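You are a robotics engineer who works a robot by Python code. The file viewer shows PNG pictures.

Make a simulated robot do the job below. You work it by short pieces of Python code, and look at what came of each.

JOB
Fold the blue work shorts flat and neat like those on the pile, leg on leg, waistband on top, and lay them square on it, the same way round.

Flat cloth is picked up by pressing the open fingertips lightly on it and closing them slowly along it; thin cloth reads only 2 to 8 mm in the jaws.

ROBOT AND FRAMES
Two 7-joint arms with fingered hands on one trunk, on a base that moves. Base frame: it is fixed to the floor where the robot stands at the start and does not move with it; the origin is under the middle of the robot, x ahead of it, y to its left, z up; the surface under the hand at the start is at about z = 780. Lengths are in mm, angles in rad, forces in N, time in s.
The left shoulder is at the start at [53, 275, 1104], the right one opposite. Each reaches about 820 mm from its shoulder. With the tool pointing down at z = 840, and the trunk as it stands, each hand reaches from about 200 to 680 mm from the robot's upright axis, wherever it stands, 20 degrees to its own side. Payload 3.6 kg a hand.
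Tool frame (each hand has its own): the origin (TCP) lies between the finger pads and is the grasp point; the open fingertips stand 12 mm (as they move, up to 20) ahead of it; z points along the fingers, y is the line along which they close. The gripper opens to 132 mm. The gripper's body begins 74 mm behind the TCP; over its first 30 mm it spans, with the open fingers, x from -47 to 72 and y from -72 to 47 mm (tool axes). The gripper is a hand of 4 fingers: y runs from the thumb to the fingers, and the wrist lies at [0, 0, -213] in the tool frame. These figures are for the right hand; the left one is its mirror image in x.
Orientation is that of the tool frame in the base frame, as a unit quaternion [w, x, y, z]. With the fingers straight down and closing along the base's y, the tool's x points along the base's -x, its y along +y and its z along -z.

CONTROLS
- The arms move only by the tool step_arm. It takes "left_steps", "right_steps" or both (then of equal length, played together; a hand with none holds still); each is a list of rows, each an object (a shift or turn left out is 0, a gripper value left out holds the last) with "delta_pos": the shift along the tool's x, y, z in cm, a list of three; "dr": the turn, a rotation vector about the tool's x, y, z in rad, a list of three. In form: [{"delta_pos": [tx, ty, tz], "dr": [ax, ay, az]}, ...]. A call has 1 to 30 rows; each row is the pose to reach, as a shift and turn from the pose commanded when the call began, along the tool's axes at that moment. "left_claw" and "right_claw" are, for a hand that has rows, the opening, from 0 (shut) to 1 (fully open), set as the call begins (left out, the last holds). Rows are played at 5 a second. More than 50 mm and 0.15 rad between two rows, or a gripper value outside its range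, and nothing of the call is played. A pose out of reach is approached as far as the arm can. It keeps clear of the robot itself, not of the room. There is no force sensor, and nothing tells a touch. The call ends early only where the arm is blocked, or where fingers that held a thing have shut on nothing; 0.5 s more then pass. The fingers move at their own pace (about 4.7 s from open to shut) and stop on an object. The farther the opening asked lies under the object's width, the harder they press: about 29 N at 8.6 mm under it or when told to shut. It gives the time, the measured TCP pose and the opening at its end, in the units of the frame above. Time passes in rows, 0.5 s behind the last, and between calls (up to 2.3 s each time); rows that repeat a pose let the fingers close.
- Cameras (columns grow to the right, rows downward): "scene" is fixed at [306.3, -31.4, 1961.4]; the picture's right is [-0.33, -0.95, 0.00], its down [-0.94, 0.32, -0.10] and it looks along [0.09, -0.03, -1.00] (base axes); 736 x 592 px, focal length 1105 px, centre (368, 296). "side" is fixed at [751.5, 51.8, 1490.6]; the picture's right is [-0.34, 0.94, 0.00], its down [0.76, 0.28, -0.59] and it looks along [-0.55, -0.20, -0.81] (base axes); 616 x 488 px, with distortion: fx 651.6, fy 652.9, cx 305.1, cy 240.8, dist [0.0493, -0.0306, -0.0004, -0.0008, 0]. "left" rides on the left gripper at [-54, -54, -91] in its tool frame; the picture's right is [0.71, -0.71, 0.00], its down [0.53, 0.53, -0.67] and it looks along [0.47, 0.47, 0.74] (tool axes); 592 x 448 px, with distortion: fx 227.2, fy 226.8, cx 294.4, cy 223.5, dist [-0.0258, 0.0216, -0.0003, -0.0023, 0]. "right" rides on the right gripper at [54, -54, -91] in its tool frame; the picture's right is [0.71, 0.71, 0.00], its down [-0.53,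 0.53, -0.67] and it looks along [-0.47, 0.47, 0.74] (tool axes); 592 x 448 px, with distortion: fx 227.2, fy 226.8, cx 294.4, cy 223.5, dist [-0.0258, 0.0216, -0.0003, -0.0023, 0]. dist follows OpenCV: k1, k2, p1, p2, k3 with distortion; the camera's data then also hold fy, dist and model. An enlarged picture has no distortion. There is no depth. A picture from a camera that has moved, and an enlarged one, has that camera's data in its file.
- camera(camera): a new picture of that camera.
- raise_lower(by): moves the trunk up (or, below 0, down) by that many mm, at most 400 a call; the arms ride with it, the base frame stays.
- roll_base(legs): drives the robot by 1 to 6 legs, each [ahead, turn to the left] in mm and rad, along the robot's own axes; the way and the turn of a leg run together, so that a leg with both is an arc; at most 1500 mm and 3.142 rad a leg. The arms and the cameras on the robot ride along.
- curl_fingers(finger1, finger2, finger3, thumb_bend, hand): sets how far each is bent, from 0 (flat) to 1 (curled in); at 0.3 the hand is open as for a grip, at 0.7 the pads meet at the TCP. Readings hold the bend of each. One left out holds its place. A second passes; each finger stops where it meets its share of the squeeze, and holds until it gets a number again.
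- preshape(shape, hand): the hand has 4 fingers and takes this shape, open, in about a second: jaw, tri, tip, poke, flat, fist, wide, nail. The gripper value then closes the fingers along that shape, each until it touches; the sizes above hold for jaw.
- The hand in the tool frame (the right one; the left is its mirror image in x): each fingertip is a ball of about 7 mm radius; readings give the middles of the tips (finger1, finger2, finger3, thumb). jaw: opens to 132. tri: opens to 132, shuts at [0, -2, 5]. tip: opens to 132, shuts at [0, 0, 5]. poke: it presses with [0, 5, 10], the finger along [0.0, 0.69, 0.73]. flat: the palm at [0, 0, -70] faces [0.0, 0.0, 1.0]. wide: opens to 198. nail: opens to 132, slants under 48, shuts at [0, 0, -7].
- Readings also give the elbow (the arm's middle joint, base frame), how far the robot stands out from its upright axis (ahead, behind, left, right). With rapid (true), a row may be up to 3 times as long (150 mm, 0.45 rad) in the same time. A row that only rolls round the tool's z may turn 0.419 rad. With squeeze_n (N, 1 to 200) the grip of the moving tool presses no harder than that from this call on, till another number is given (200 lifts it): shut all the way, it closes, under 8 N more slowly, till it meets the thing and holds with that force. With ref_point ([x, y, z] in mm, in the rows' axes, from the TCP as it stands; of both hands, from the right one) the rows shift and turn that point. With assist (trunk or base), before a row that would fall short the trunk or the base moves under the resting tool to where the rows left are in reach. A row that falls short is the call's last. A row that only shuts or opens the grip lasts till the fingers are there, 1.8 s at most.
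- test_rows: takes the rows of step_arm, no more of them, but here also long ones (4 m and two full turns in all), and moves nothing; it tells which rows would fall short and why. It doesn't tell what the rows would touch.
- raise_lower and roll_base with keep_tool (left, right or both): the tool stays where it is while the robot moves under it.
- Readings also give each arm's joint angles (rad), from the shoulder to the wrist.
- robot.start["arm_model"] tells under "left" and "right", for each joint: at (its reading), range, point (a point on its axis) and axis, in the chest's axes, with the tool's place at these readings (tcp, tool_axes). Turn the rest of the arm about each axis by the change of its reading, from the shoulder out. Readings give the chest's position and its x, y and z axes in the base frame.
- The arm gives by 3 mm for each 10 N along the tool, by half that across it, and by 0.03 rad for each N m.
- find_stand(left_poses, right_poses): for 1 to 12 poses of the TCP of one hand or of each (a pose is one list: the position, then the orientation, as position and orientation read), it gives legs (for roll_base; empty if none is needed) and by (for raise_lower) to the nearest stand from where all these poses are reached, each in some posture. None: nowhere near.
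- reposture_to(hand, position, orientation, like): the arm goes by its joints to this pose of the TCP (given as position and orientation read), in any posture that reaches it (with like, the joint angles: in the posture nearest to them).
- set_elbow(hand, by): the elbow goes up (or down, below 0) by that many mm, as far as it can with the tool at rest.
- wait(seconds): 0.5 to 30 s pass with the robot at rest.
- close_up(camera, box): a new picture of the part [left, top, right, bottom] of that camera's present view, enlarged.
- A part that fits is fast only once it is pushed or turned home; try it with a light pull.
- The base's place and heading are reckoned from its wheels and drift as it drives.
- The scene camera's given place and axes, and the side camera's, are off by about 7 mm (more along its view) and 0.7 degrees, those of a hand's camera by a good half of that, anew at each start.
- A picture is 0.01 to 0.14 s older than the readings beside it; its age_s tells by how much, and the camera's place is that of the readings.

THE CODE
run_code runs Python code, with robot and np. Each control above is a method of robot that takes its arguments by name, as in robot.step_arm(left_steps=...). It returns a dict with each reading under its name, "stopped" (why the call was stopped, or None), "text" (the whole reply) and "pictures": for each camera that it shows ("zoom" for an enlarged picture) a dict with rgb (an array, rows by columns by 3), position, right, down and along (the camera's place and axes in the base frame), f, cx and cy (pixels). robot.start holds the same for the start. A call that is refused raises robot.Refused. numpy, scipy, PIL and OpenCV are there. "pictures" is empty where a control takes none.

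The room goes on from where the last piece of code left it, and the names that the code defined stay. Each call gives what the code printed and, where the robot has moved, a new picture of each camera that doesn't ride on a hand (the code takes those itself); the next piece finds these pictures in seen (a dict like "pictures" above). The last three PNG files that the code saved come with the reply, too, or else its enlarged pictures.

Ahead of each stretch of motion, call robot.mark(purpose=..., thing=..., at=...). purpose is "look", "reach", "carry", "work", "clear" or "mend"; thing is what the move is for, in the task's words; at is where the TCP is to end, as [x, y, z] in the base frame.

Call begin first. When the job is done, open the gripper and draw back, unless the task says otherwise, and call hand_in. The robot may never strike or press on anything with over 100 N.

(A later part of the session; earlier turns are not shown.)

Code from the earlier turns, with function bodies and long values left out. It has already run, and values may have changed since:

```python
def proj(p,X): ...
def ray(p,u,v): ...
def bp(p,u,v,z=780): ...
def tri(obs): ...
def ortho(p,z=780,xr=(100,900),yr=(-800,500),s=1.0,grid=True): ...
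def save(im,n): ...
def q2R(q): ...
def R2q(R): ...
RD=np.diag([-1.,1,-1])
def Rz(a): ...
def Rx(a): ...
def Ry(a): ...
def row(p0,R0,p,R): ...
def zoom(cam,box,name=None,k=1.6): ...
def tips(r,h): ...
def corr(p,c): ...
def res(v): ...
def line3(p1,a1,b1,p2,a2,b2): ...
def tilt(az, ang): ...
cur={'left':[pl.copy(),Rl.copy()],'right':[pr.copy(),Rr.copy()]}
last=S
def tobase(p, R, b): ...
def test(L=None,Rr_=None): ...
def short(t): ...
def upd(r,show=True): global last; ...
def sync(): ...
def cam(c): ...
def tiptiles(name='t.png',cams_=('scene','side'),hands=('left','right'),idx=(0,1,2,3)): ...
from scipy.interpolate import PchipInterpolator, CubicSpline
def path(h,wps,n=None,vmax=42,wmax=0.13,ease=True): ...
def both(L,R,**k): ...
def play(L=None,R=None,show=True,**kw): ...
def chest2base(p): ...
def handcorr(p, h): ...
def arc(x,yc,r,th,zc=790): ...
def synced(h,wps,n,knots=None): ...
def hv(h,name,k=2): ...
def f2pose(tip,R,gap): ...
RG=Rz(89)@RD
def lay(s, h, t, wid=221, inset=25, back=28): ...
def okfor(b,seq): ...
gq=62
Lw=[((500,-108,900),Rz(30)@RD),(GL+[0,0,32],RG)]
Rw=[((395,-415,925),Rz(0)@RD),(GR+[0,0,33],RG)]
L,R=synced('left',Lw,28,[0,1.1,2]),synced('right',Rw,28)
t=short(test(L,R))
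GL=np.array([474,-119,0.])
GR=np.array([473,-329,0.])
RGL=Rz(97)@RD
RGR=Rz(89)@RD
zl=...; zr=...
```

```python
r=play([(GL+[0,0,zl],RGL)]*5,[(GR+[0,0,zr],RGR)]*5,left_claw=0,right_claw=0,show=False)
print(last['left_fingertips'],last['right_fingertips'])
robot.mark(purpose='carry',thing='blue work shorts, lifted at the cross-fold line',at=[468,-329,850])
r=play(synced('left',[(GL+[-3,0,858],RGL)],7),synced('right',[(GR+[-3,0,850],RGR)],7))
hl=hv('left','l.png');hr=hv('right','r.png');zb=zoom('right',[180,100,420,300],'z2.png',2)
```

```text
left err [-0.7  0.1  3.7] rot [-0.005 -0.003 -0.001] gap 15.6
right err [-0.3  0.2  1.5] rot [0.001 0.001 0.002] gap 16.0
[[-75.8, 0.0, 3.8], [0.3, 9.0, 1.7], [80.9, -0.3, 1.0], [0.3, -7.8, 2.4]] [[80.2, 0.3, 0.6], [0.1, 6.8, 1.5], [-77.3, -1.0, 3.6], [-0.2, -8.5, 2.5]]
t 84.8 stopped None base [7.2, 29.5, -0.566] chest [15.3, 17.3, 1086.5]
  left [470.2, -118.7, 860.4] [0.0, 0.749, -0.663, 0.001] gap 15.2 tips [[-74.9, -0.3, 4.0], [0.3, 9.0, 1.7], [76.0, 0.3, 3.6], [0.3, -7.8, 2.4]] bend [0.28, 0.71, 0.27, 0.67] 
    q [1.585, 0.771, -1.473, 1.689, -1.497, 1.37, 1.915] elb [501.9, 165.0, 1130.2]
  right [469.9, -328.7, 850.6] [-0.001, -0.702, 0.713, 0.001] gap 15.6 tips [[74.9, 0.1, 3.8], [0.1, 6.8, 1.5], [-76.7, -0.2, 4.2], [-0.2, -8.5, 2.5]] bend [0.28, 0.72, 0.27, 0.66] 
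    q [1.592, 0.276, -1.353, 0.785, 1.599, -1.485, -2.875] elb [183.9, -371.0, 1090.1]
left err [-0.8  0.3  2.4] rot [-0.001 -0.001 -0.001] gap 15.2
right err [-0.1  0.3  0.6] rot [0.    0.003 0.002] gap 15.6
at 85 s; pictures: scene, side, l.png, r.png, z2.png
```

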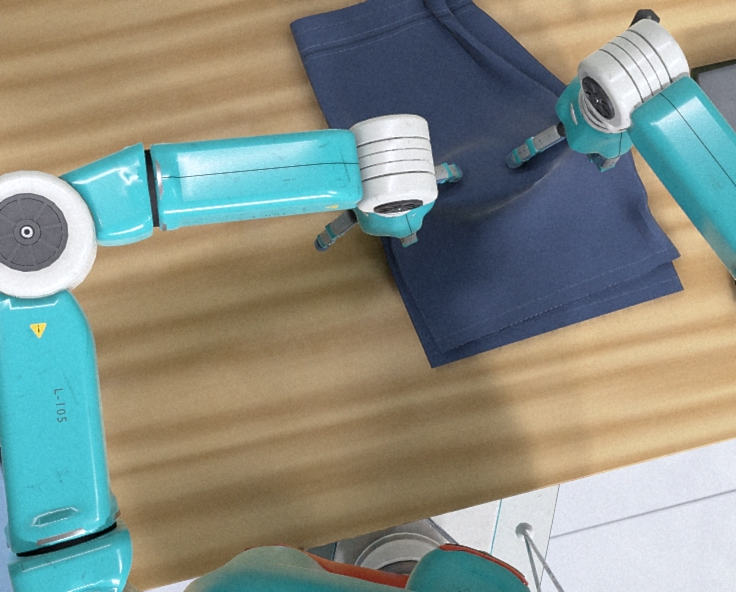

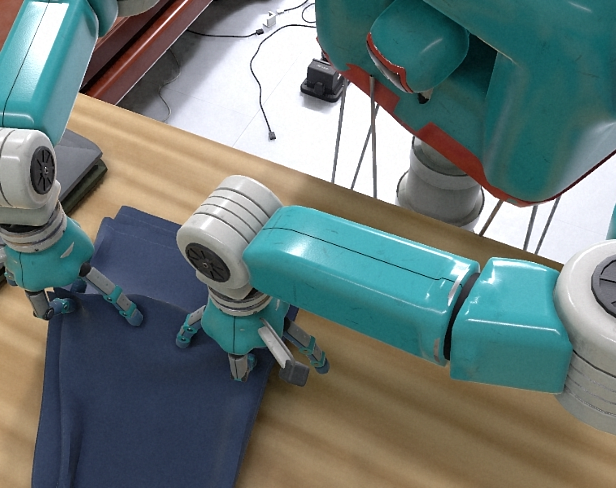

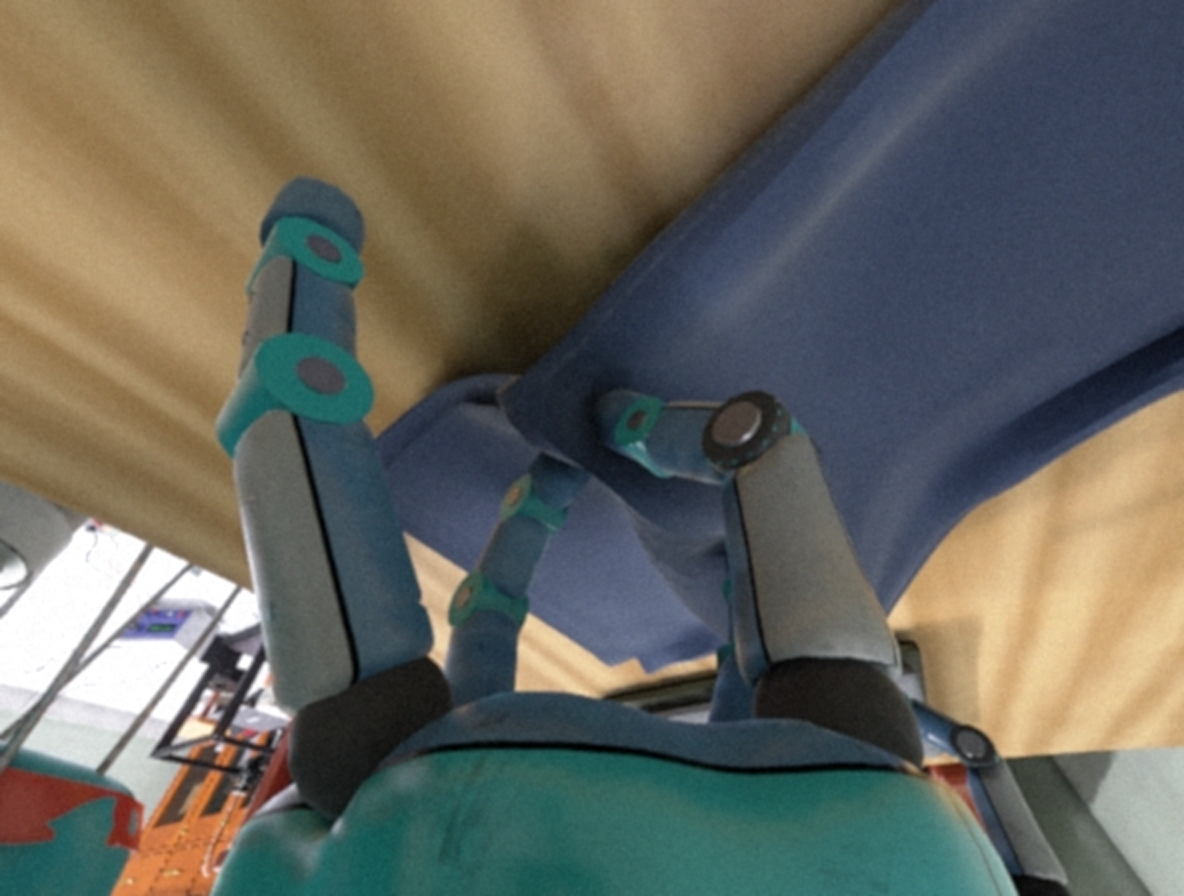

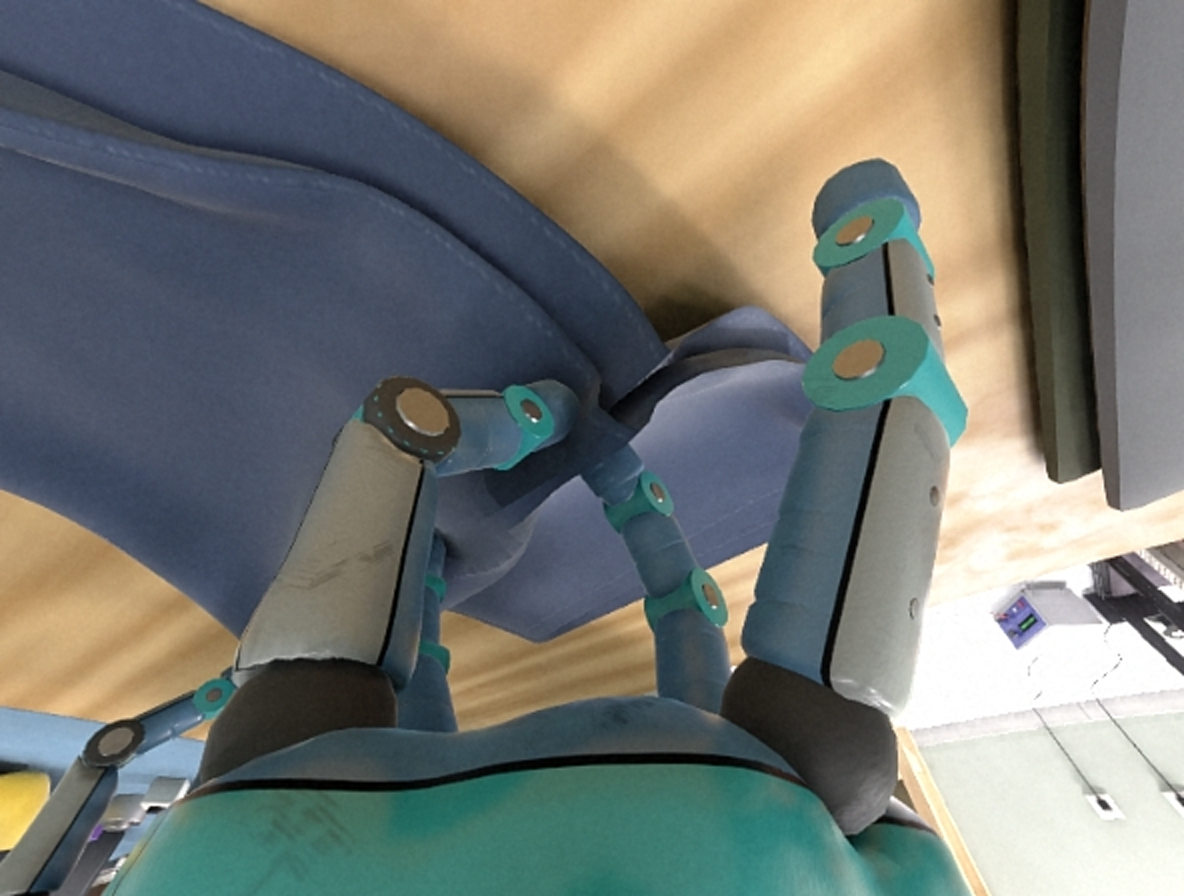

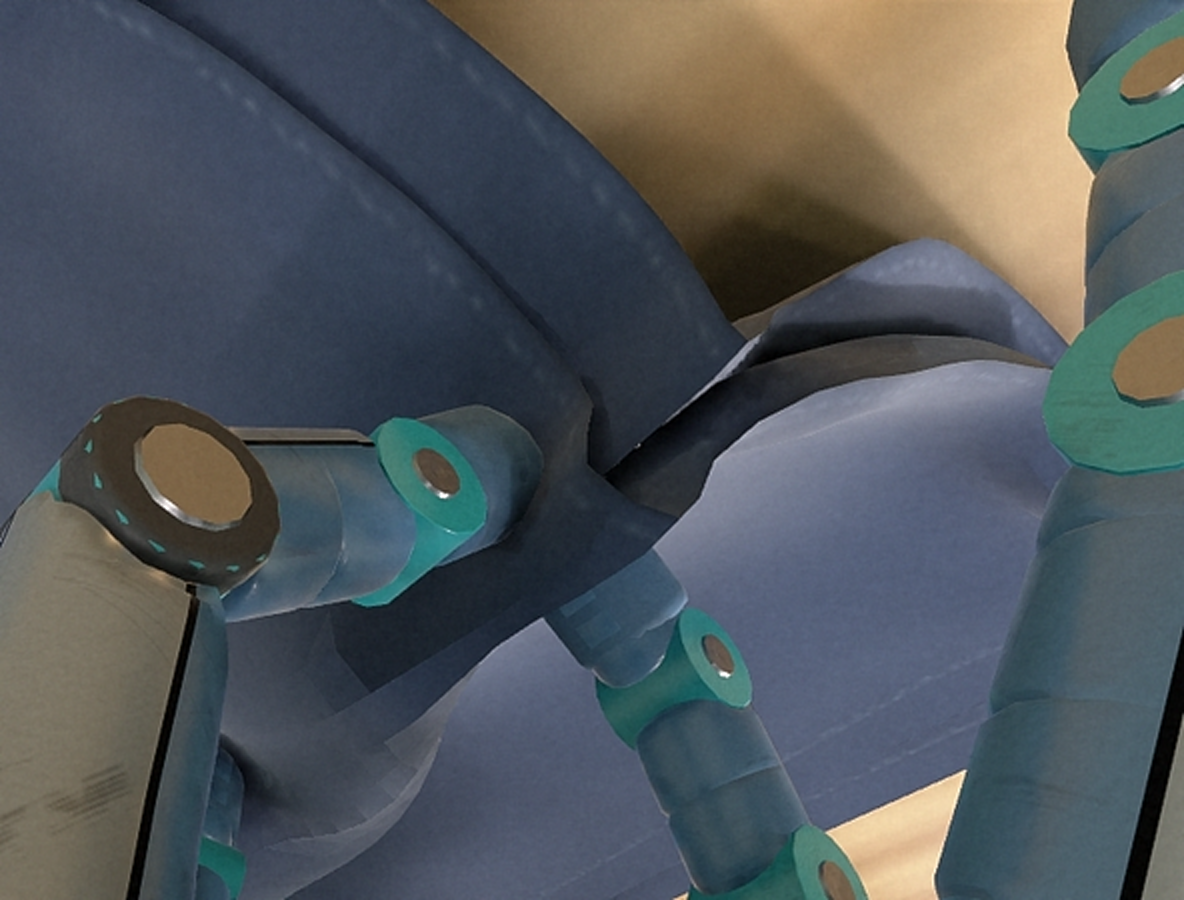

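```python
SEP=210.5
def pair(c,phi,tau,dz=-7):
    c=np.array(c,float); v=Rz(phi)@np.array([0,SEP/2,0]); T=tilt(phi,tau)
    return (c+v,T@Rz(97+phi)@RD),(c-v+[0,0,dz],T@Rz(89+phi)@RD)
def pairpath(keys,n,knots=None):
    K=np.array(keys,float); s=np.array(knots,float) if knots is not None else np.arange(len(K),dtype=float)
    u=np.arange(1,n+1)/n; u=0.5*u+0.5*(3*u*u-2*u**3)
    V=PchipInterpolator(s,K)(u*s[-1]); o=[pair(k[:3],k[3],k[4],k[5]) for k in V]
    return [a for a,b in o],[b for a,b in o]
print(cur['left'][0],cur['right'][0])
k0=[470.5,-224,858,0,0,-8]
keys=[k0,[455,-228,980,-5,4,-8],[425,-245,1075,-32,15,-7],[392,-270,1100,-84,32,-6]]
L,R=pairpath(keys,30,[0,1,2,3.3])
t=short(test(L,R));print(t)
if t.startswith('every'):
    robot.mark(purpose='carry',thing='folded blue work shorts, to the pile',at=[float(x) for x in R[-1][0]])
    r=play(L,R)
    hl=hv('left','l.png');hr=hv('right','r.png')
```

```text
[ 471. -119.  858.] [ 470. -329.  850.]
every row is in reach
t 91.4 stopped None base [7.2, 29.5, -0.566] chest [15.6, 17.2, 1085.4]
  left [496.2, -259.1, 1101.4] [-0.003, -0.11, 0.955, -0.277] gap 15.2 tips [[-74.9, -0.3, 4.0], [-0.1, 8.0, 0.2], [76.0, 0.3, 3.6], [0.3, -7.8, 2.4]] bend [0.28, 0.71, 0.27, 0.67] 
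    q [1.798, 0.696, -1.108, 1.36, -1.463, 1.307, 0.321] elb [480.0, 130.1, 1197.0]
  right [287.3, -281.1, 1093.7] [0.016, -0.042, 0.96, -0.276] gap 14.4 tips [[74.9, 0.1, 3.8], [-0.4, 6.0, 0.1], [-76.7, -0.2, 4.2], [-0.6, -8.3, 3.5]] bend [0.28, 0.72, 0.27, 0.67] 
    q [2.307, 0.684, -1.585, 1.831, 1.892, -1.756, -0.731] elb [84.0, -380.1, 1323.1]
left err [-0.5 -0.1  1.4] rot [-0.003  0.001  0.002] gap 15.2
right err [-0.  -0.1 -0.3] rot [-0.002  0.002 -0.   ] gap 14.4
at 93 s; pictures: scene, side, l.png, r.png
```

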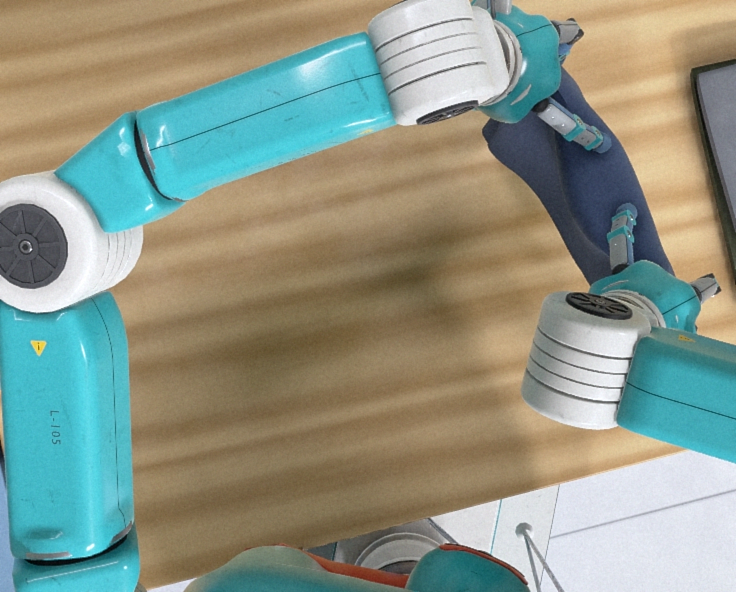

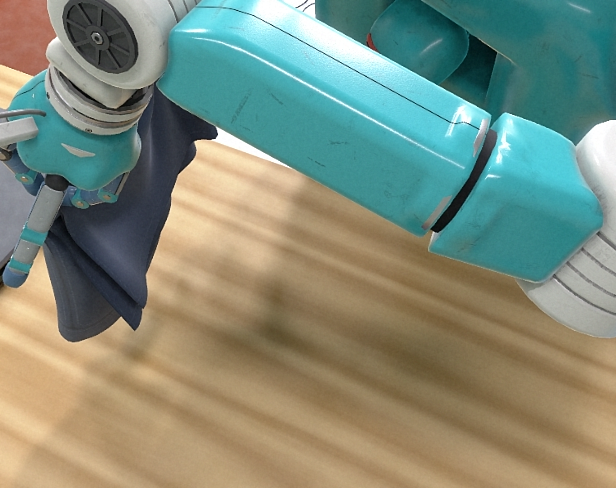

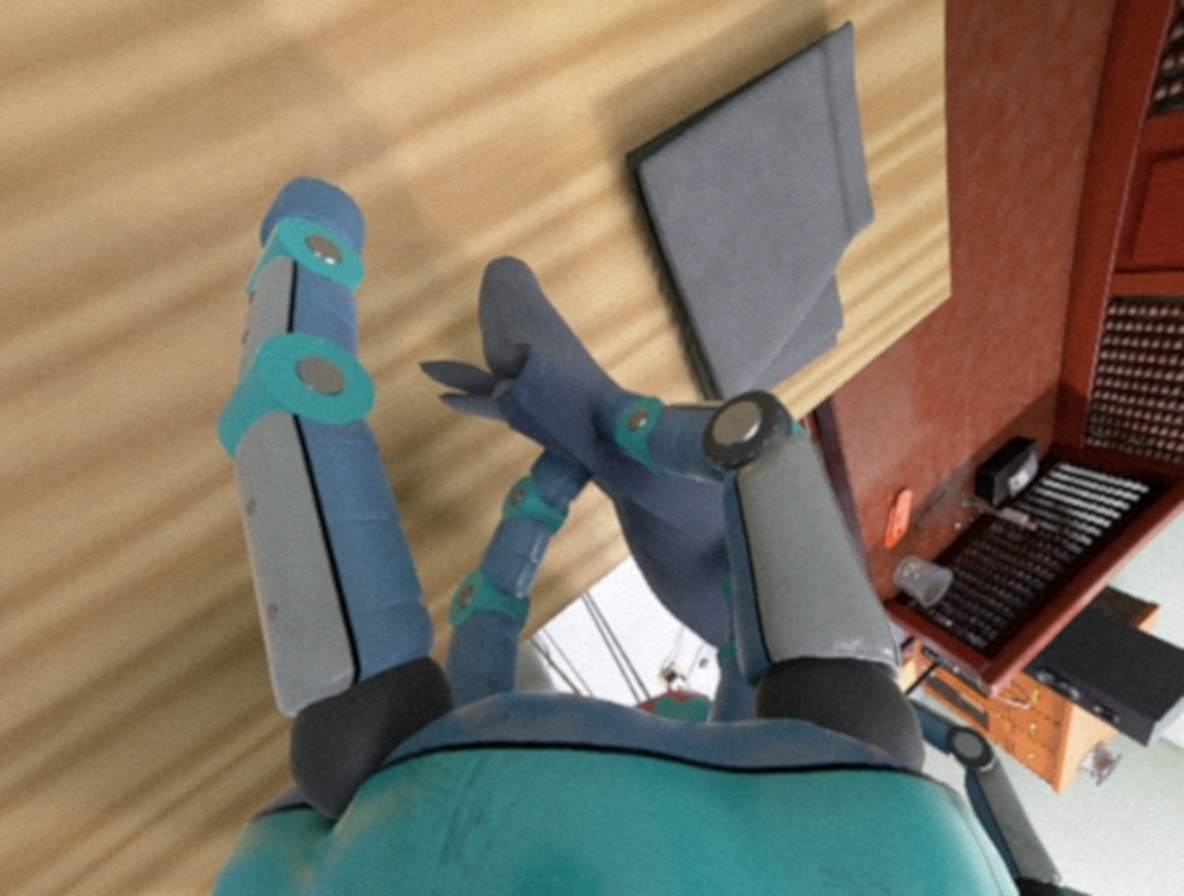

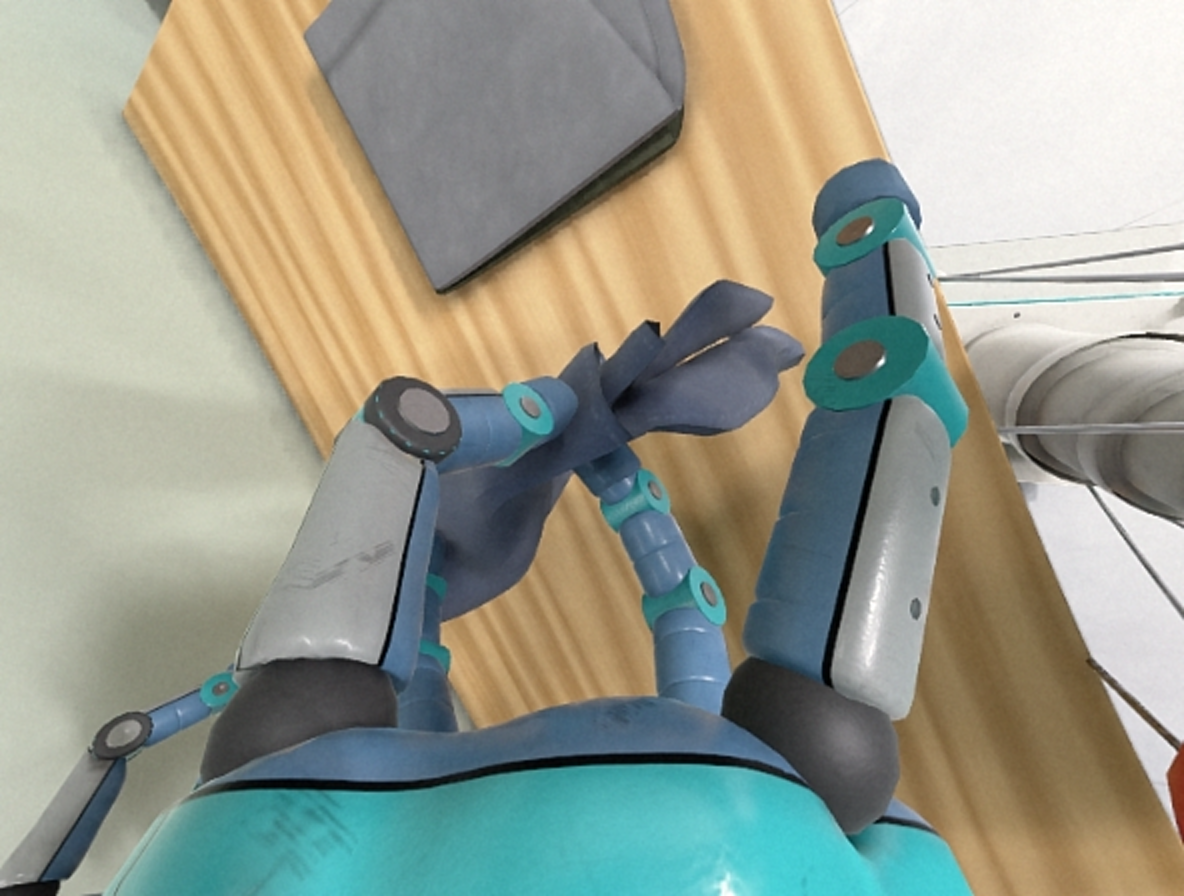

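```python
HL=handcorr(hl,'left');HR=handcorr(hr,'right')
print('FL',tri([(HL,638/2,165/2),(HR,440/2,290/2)]))
print('FR',tri([(HL,850/2,22/2),(HR,304/2,35/2)]))
for n,p,uv in [('FL',HL,(638,165)),('FR',HL,(850,22)),('waist near',HL,(874,217)),('FL',HR,(440,290)),('FR',HR,(304,35)),('NL',HR,(677,108))]:
    print(n,bp(p,uv[0]/2,uv[1]/2,808).round())
robot.mark(purpose='carry',thing='folded blue work shorts, to the pile',at=[235,-520,1094])
r=upd(robot.roll_base(legs=[[-100,-0.25],[35,-0.75],[145,0]]));print(r['text'][-200:])
```

```text
FL (array([ 492.987, -478.591,  807.141]), [np.float64(4.576435204795754), np.float64(4.576435204795689)])
FR (array([ 467.705, -741.049,  808.015]), [np.float64(4.884581405204865), np.float64(4.884581405204874)])
FL [ 493. -483.  808.]
FR [ 467. -749.  808.]
waist near [ 282. -728.  808.]
FL [ 490. -473.  808.]
FR [ 465. -734.  808.]
NL [ 227. -444.  808.]
t 97.7 stopped None base [-27.0, -92.1, -1.587] chest [-26.8, -108.0, 1085.4]
  left [-15.0, -661.7, 1101.4] [-0.139, 0.375, 0.885, -0.239] gap 15.2 tips [[-74.9, -0.3, 4.0], [-0.1, 8.0, 0.2], [76.0, 0.3, 3.6], [0.3, -7.8, 2.4]] bend [0.28, 0.71, 0.27, 0.67] 
    q [1.796, 0.696, -1.107, 1.36, -1.461, 1.306, 0.318] elb [311.2, -447.0, 1196.9]
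  right [-142.9, -494.7, 1093.9] [-0.122, 0.434, 0.857, -0.248] gap 14.4 tips [[74.9, 0.1, 3.8], [-0.4, 6.0, 0.1], [-76.7, -0.2, 4.2], [-0.6, -8.3, 3.5]] bend [0.28, 0.72, 0.27, 0.67] 
    q [2.306, 0.689, -1.583, 1.836, 1.89, -1.756, -0.735] elb [-333.0, -370.9, 1323.1]
[-27.0, -92.1, -1.587]
stands out: [630.0, 260.0, 410.0, 360.0]
chest position: [-26.8, -108.0, 1085.4]
chest axes: [[-0.0203, -0.9982, -0.0568], [0.9998, -0.0203, 0.0004], [-0.0015, -0.0568, 0.9984]]
at 98 s; pictures: scene, side
```

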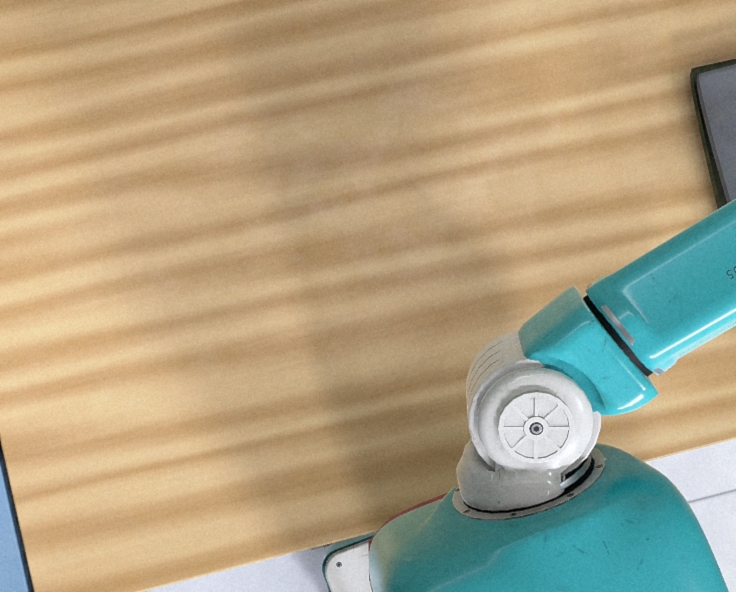

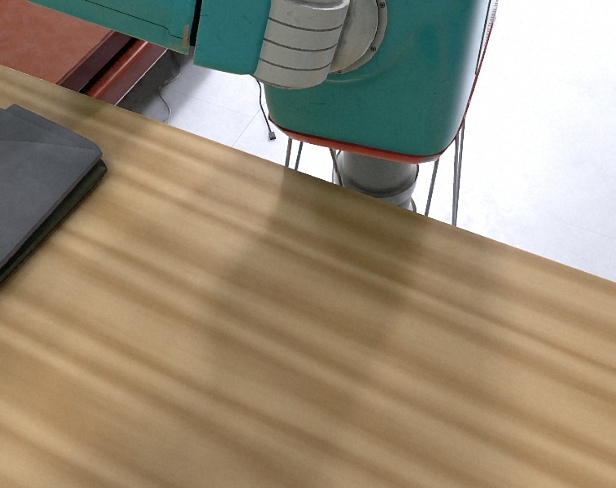

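```python
r=upd(robot.roll_base(legs=[[76,0.81]]));sync()
hl=hv('left','l.png');hr=hv('right','r.png')
```

```text
t 103.5 stopped None base [-23.7, -191.8, -0.764] chest [-13.4, -201.7, 1085.5]
  left [402.1, -567.5, 1100.9] [-0.031, -0.012, 0.961, -0.275] gap 15.2 tips [[-74.9, -0.3, 4.0], [-0.1, 8.0, 0.2], [76.0, 0.3, 3.6], [0.3, -7.8, 2.4]] bend [0.28, 0.71, 0.27, 0.67] 
    q [1.796, 0.7, -1.107, 1.363, -1.461, 1.306, 0.318] elb [463.9, -183.1, 1195.9]
  right [192.9, -548.0, 1093.5] [-0.012, 0.056, 0.959, -0.276] gap 14.4 tips [[74.9, 0.1, 3.8], [-0.4, 6.0, 0.1], [-76.7, -0.2, 4.2], [-0.6, -8.3, 3.5]] bend [0.28, 0.72, 0.27, 0.67] 
    q [2.306, 0.686, -1.581, 1.833, 1.89, -1.758, -0.73] elb [-27.1, -604.9, 1323.1]
at 105 s; pictures: scene, side, l.png, r.png
```

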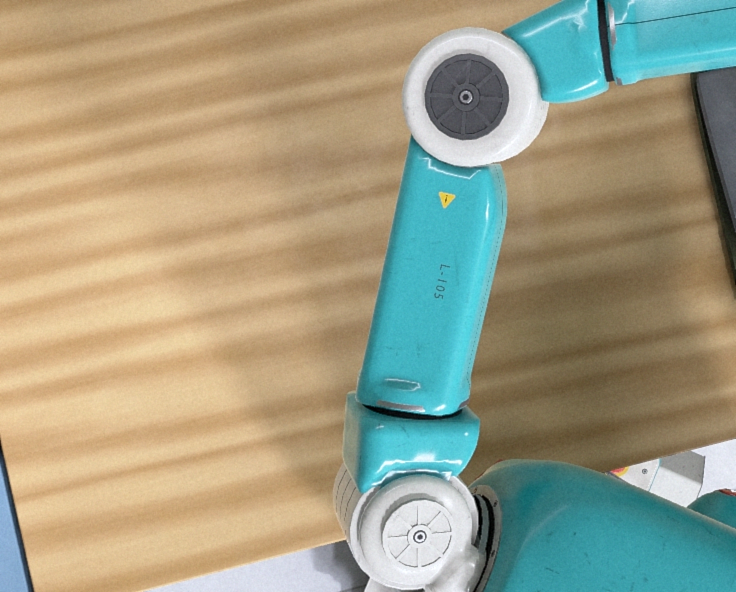

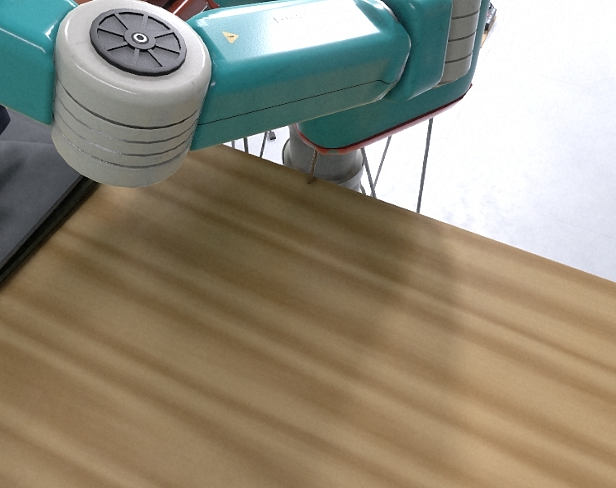

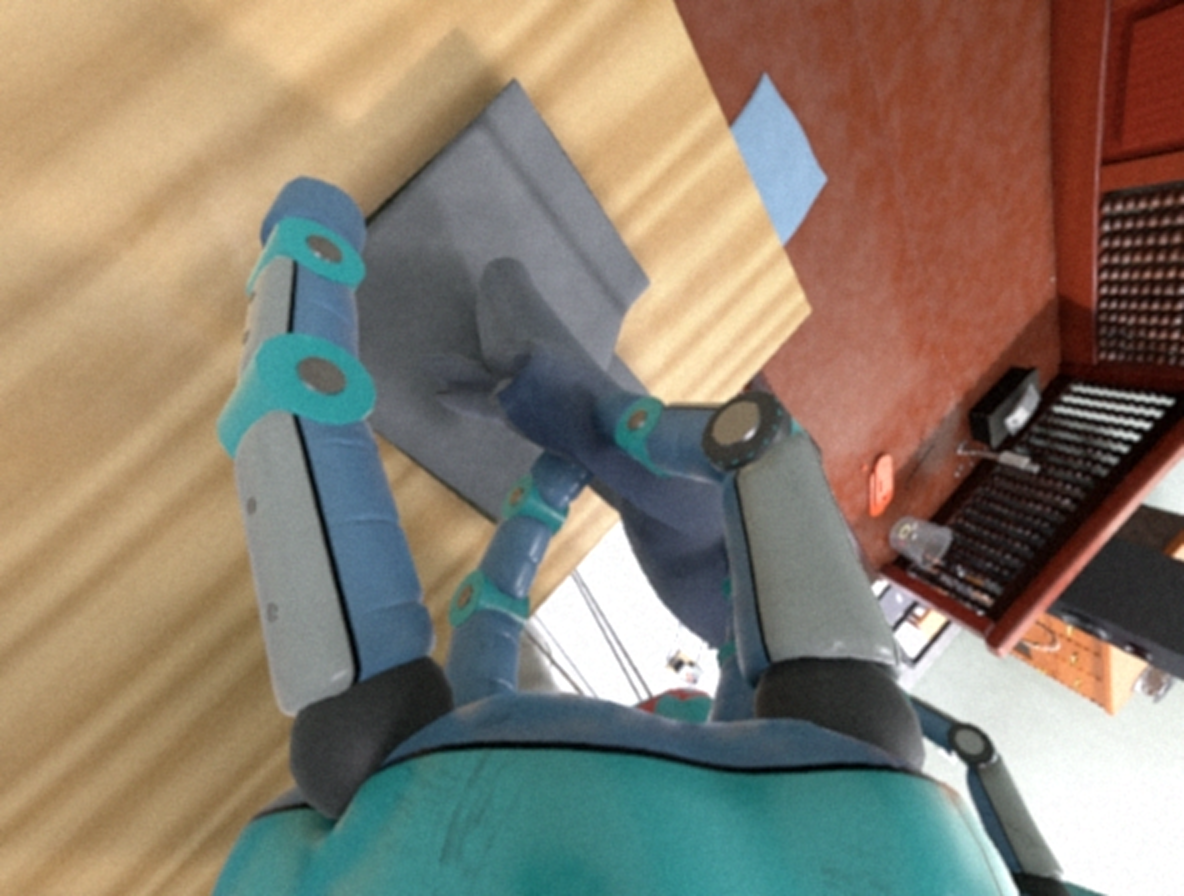

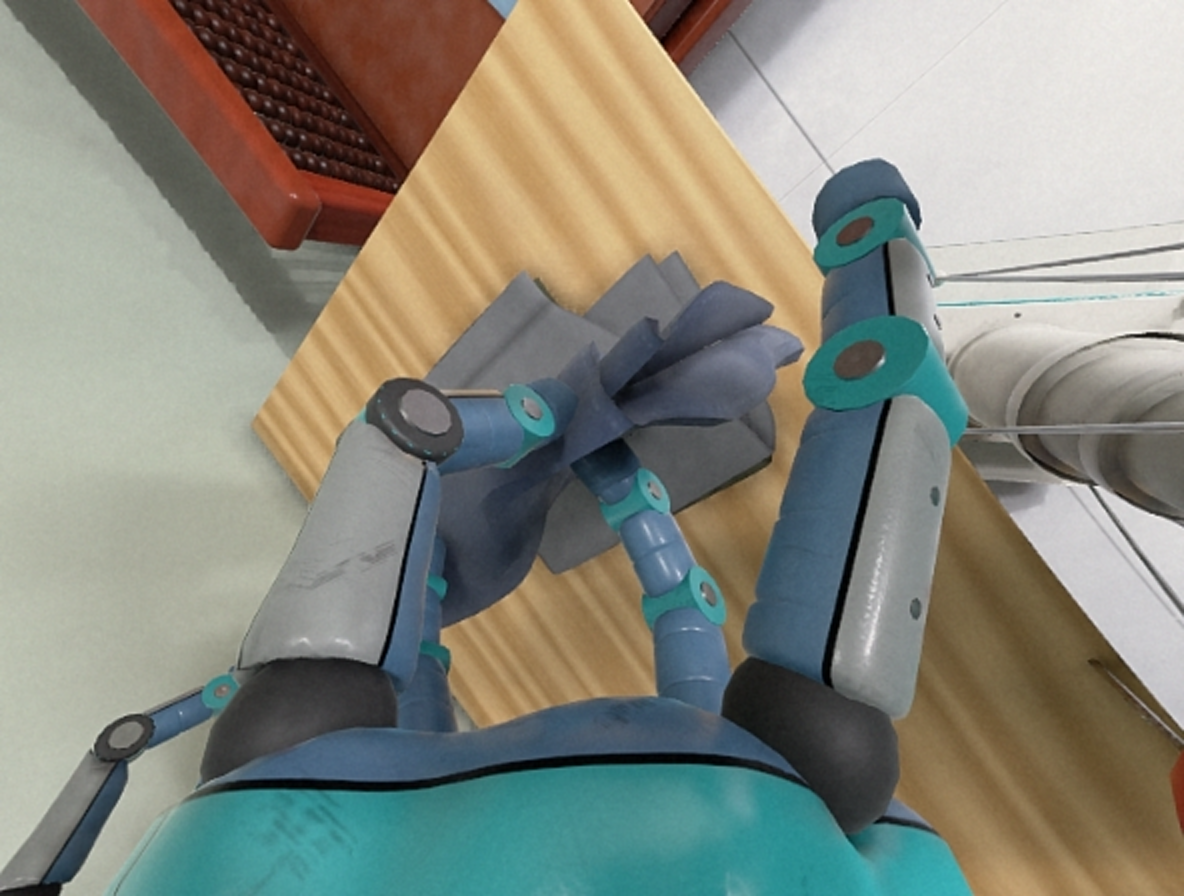

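```python
HL=handcorr(hl,'left');HR=handcorr(hr,'right')
print('waist near',tri([(HL,650/2,281/2),(HR,522/2,272/2)]),'table NR',tri([(HL,811/2,311/2),(HR,570/2,-70/2)]))
pts={}
for n,p,uv,z in [('L FR',HL,(515,79),810),('L waist near',HL,(650,281),810),('R waist near',HR,(522,272),806),('R FL',HR,(556,573),806),('R NL',HR,(771,456),807),('R hem1',HR,(677,251),795),('R hem2',HR,(648,254),797),('L tableNR',HL,(811,311),783),('R tableFR',HR,(251,424),778)]:
    pts[n]=bp(p,uv[0]/2,uv[1]/2,z);print(n,pts[n].round())
# world values of the same corners
Wc={'FR':(474,-733),'FL':(506,-478),'NL':(235,-441),'hem1':(182,-622),'hem2':(198,-638)}
def fit(a,b):
    a=np.array(a,float);b=np.array(b,float);ca,cb=a.mean(0),b.mean(0);A=a-ca;B=b-cb
    th=np.arctan2((A[:,0]*B[:,1]-A[:,1]*B[:,0]).sum(),(A*B).sum());M=Rz(np.degrees(th))[:2,:2]
    return np.degrees(th),M,cb-M@ca,(a@M.T+cb-M@ca-b).round()
th,M2,t2,e=fit([Wc[k] for k in ['FR','FL','NL','hem1','hem2']],[pts[k][:2] for k in ['L FR','R FL','R NL','R hem1','R hem2']]);print(th,e)
for k in Wc: print(k,(M2@Wc[k]+t2).round())
save(np.hstack([ortho(HL,z=809,xr=(120,600),yr=(-820,-380),s=1.5),ortho(HR,z=805,xr=(120,600),yr=(-820,-380),s=1.5)]),'o1.png')
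```

```text
waist near (array([ 277.025, -722.993,  807.429]), [np.float64(4.032676870391899), np.float64(4.032676870391924)]) table NR (array([  70.906, -859.346,  788.805]), [np.float64(6.044538699786102), np.float64(6.044538699786235)])
L FR [ 463. -749.  810.]
L waist near [ 277. -726.  810.]
R waist near [ 277. -719.  806.]
R FL [ 487. -482.  806.]
R NL [ 225. -447.  807.]
R hem1 [ 170. -627.  795.]
R hem2 [ 188. -643.  797.]
L tableNR [  62. -871.  783.]
R tableFR [ 768. -940.  778.]
-0.28481982828581226 [[-3.  8.]
 [ 7. -4.]
 [-2. -0.]
 [-0. -2.]
 [-2. -2.]]
FR [ 461. -741.]
FL [ 494. -486.]
NL [ 223. -448.]
hem1 [ 169. -628.]
hem2 [ 185. -645.]
at 105 s; pictures: o1.png
```

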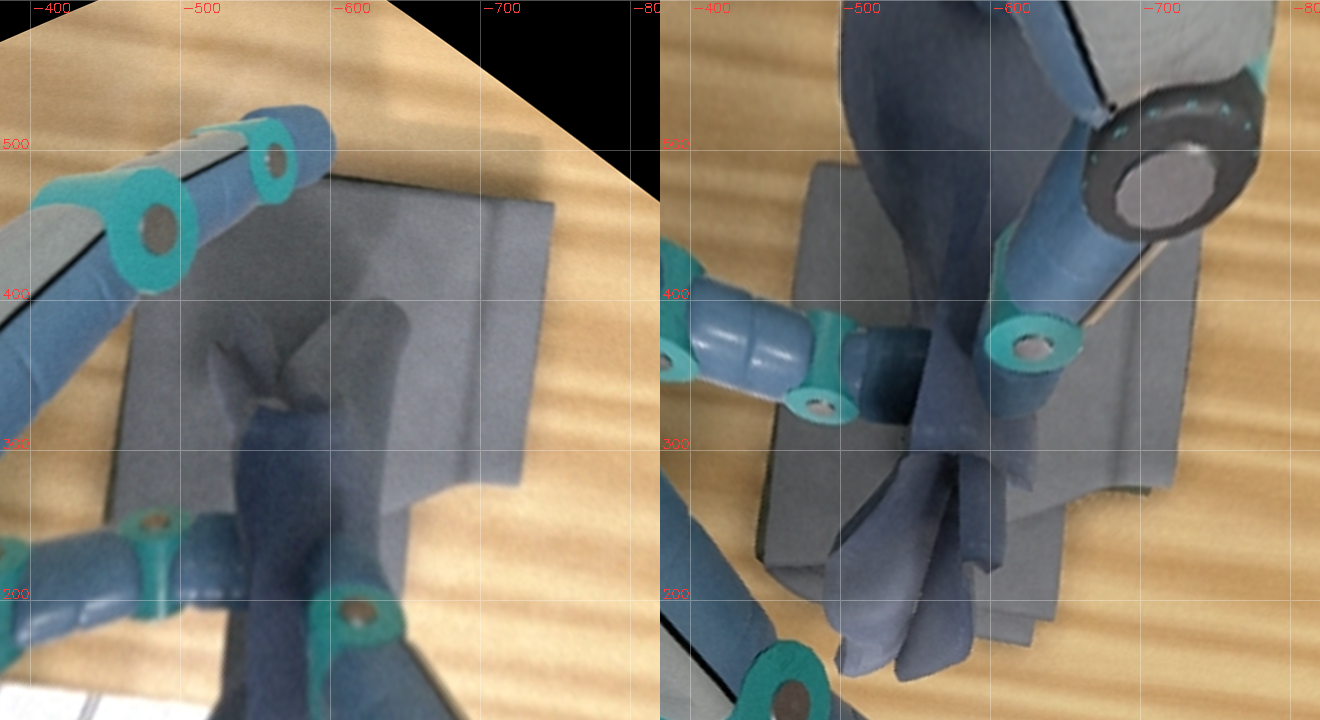

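```python
ey=Rz(-7)@np.array([0,1.,0]);C0=np.array([359.5,-487,0.])
def key(s,h,tau,dz=-6): 
    c=C0-ey*s+[0,0,814+h]; return [c[0],c[1],c[2],-96,tau,dz]
lp,rp=cur['left'][0],cur['right'][0]
d=lp-rp; phi0=np.degrees(np.arctan2(d[1],d[0]))-90; print(phi0,np.linalg.norm(d[:2]),d[2])
k0=list((lp+rp)/2*[1,1,0]+[0,0,lp[2]])+[phi0,32,-d[2]]
for s0,t0,t1 in [(285,65,50),(285,70,45),(270,60,40),(270,65,35)]:
    keys=[k0,key(s0-50,278,t0-10),key(s0,255,t0),key(232,192,t0-4),key(172,155,(t0*2+t1)/3),key(100,98,(t0+t1)/2),key(38,45,t1+3),key(0,14,t1)]
    o=[pair(k[:3],k[3],k[4],k[5]) for k in keys[1:]]
    print(s0,t0,t1,short(test([a for a,b in o],[b for a,b in o])))
```

```text
-95.32528041955158 210.10685376731527 7.400000000000091
285 65 50 left hand would fall short: row 2 (row 2: the arm is stretched; short by 19.0 mm and 0.052 rad; another posture of the arm reaches the last pose; with assist the robot looks for a place from which the rows are in reach) | right hand would fall short: row 7 (row 7: the arm would meet the robot's body; short by 37.0 mm and 0.035 rad; the last pose is in reach with the trunk moved by 50.0 mm; with assist the robot looks for a place from which the rows
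285 70 45 every row is in reach
270 60 40 left hand would fall short: row 2 (row 2: the arm would meet the robot's body; short by 11.0 mm and 0.035 rad; another posture of the arm reaches the last pose; with assist the robot looks for a place from which the rows are in re
270 65 35 every row is in reach
at 107 s; pictures: scene, side
```

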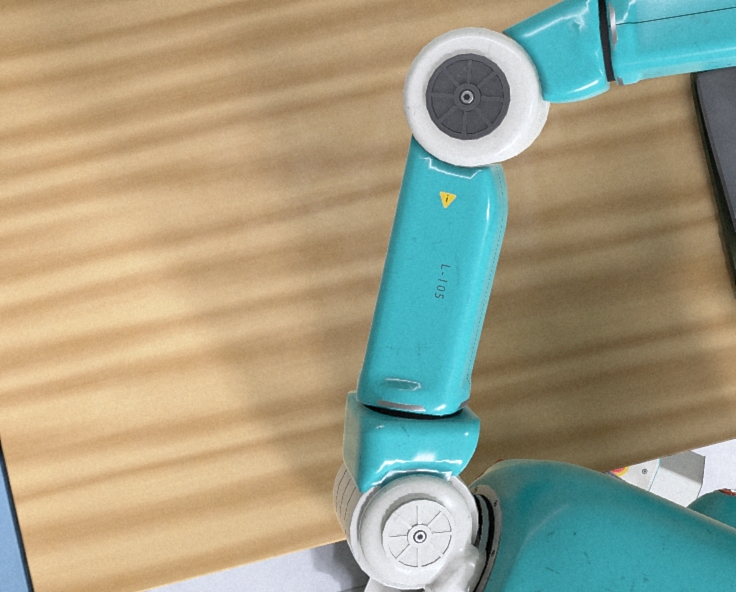

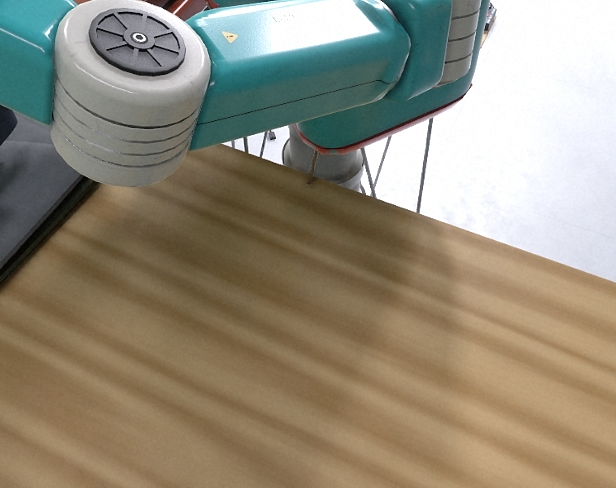

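```python
keys=[k0,key(190,280,54),key(280,258,68)]
L,R=pairpath(keys,16,[0,1.1,2])
t=short(test(L,R));print(t)
if t.startswith('every'):
    robot.mark(purpose='carry',thing='folded blue work shorts, onto the pile',at=[255,-476,822])
    r=play(L,R)
    hl=hv('left','l.png');hr=hv('right','r.png')
```

```text
every row is in reach
t 111.8 stopped None base [-23.7, -191.9, -0.762] chest [-13.9, -201.5, 1085.8]
  left [429.3, -776.0, 1072.4] [-0.064, -0.005, 0.829, -0.555] gap 14.8 tips [[-74.9, -0.3, 4.0], [-0.3, 7.4, 1.4], [76.0, 0.3, 3.6], [-0.2, -8.3, 3.0]] bend [0.28, 0.72, 0.27, 0.67] 
    q [1.731, 0.061, -0.805, 0.26, -1.36, 0.653, -0.574] elb [341.0, -312.2, 1128.1]
  right [220.2, -753.4, 1066.3] [-0.024, 0.05, 0.829, -0.557] gap 14.4 tips [[74.9, 0.1, 3.8], [-0.5, 5.3, -1.0], [-76.7, -0.2, 4.2], [-0.6, -8.3, 3.5]] bend [0.28, 0.73, 0.27, 0.67] 
    q [2.231, 0.625, -2.073, 1.709, 1.262, -1.691, -0.848] elb [-5.0, -616.9, 1292.1]
left err [-0.8 -0.1  0.4] rot [ 0.001 -0.001 -0.005] gap 14.8
right err [-0.5  0.5  0.3] rot [ 0.004 -0.     0.002] gap 14.4
at 113 s; pictures: scene, side, l.png, r.png
```

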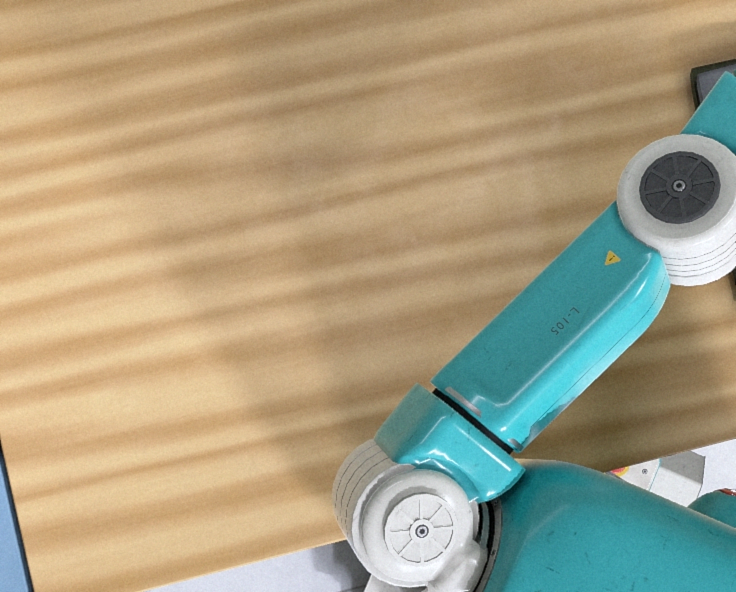

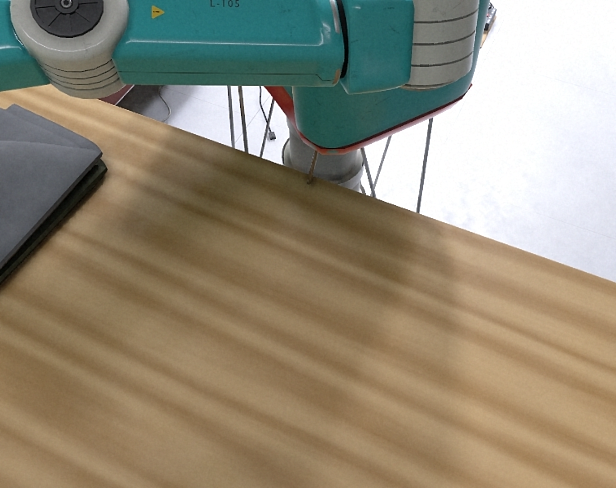

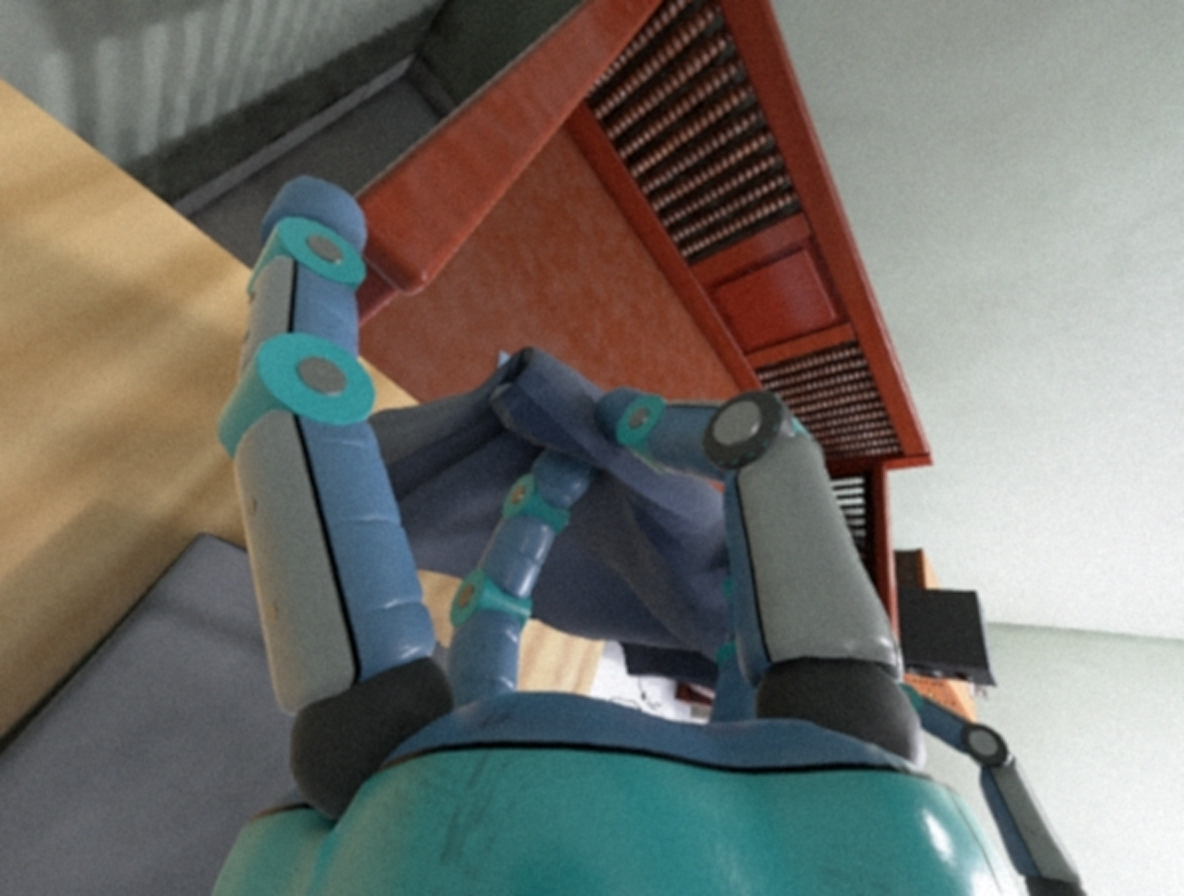

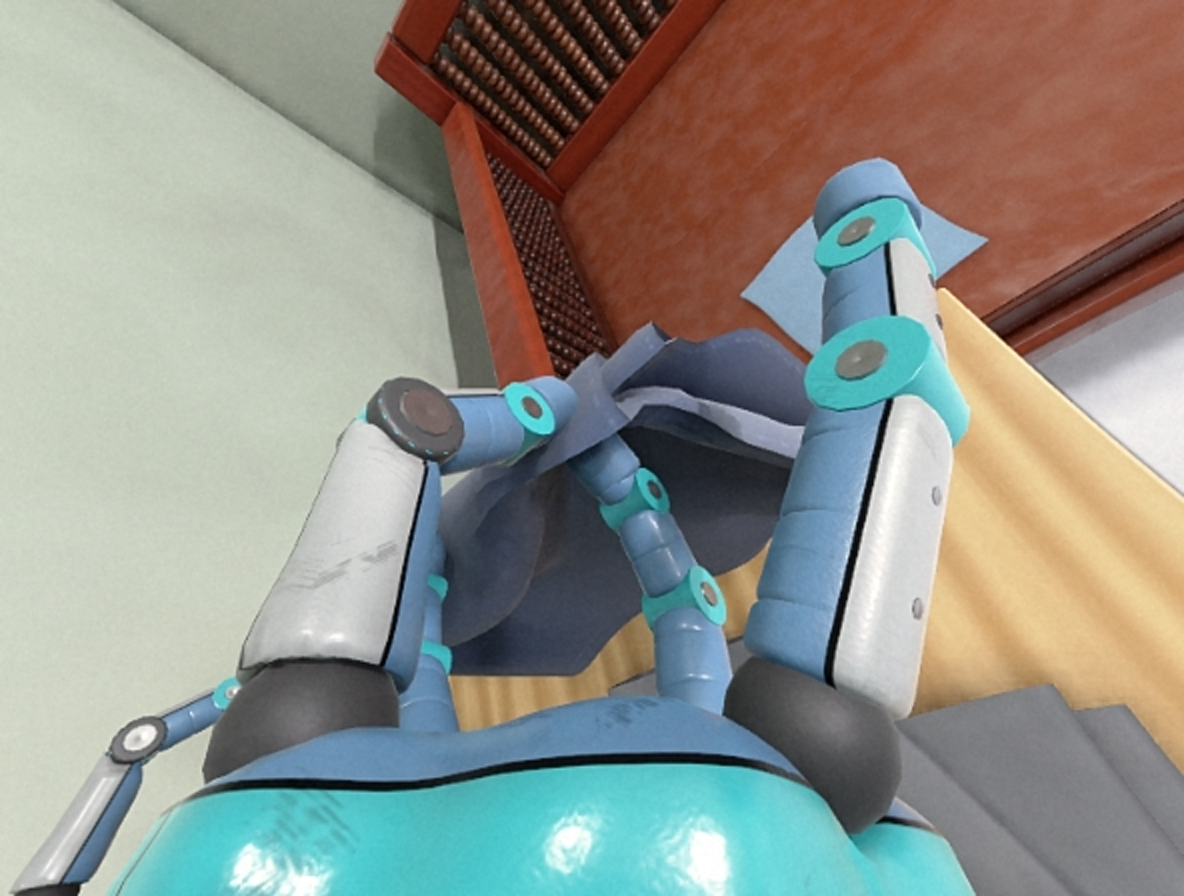

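```python
keys=[key(280,258,68),key(262,222,67),key(228,188,64),key(170,152,59),key(100,98,54)]
L,R=pairpath(keys,18,[0,0.7,1.5,2.6,4])
t=short(test(L,R));print(t)
if t.startswith('every'):
    r=play(L,R)
    hl=hv('left','l.png');hr=hv('right','r.png');zc=zoom('side',[0,40,200,300],'z3.png',2)
```

```text
every row is in reach
t 117.4 stopped None base [-23.7, -191.9, -0.764] chest [-14.2, -201.5, 1084.8]
  left [450.9, -597.3, 912.3] [-0.051, -0.007, 0.891, -0.451] gap 14.8 tips [[-74.9, -0.3, 4.0], [-0.3, 7.4, 1.4], [76.0, 0.3, 3.6], [-0.2, -8.3, 3.0]] bend [0.28, 0.72, 0.27, 0.67] 
    q [1.311, 0.735, -1.178, 1.497, -1.852, 0.607, 0.284] elb [497.0, -138.0, 1051.8]
  right [241.7, -574.4, 906.2] [-0.02, 0.054, 0.889, -0.455] gap 14.4 tips [[74.9, 0.1, 3.8], [-0.4, 4.4, -0.3], [-76.7, -0.2, 4.2], [-0.6, -8.3, 3.5]] bend [0.28, 0.73, 0.27, 0.67] 
    q [2.033, 0.227, -1.902, 1.686, 1.466, -1.731, -0.438] elb [89.9, -561.9, 1205.0]
left err [-1.1 -0.   0.3] rot [ 0.    -0.001 -0.001] gap 14.8
right err [-0.9  0.9  0.2] rot [-0.003  0.001  0.001] gap 14.4
at 117 s; pictures: scene, side, l.png, r.png, z3.png
```

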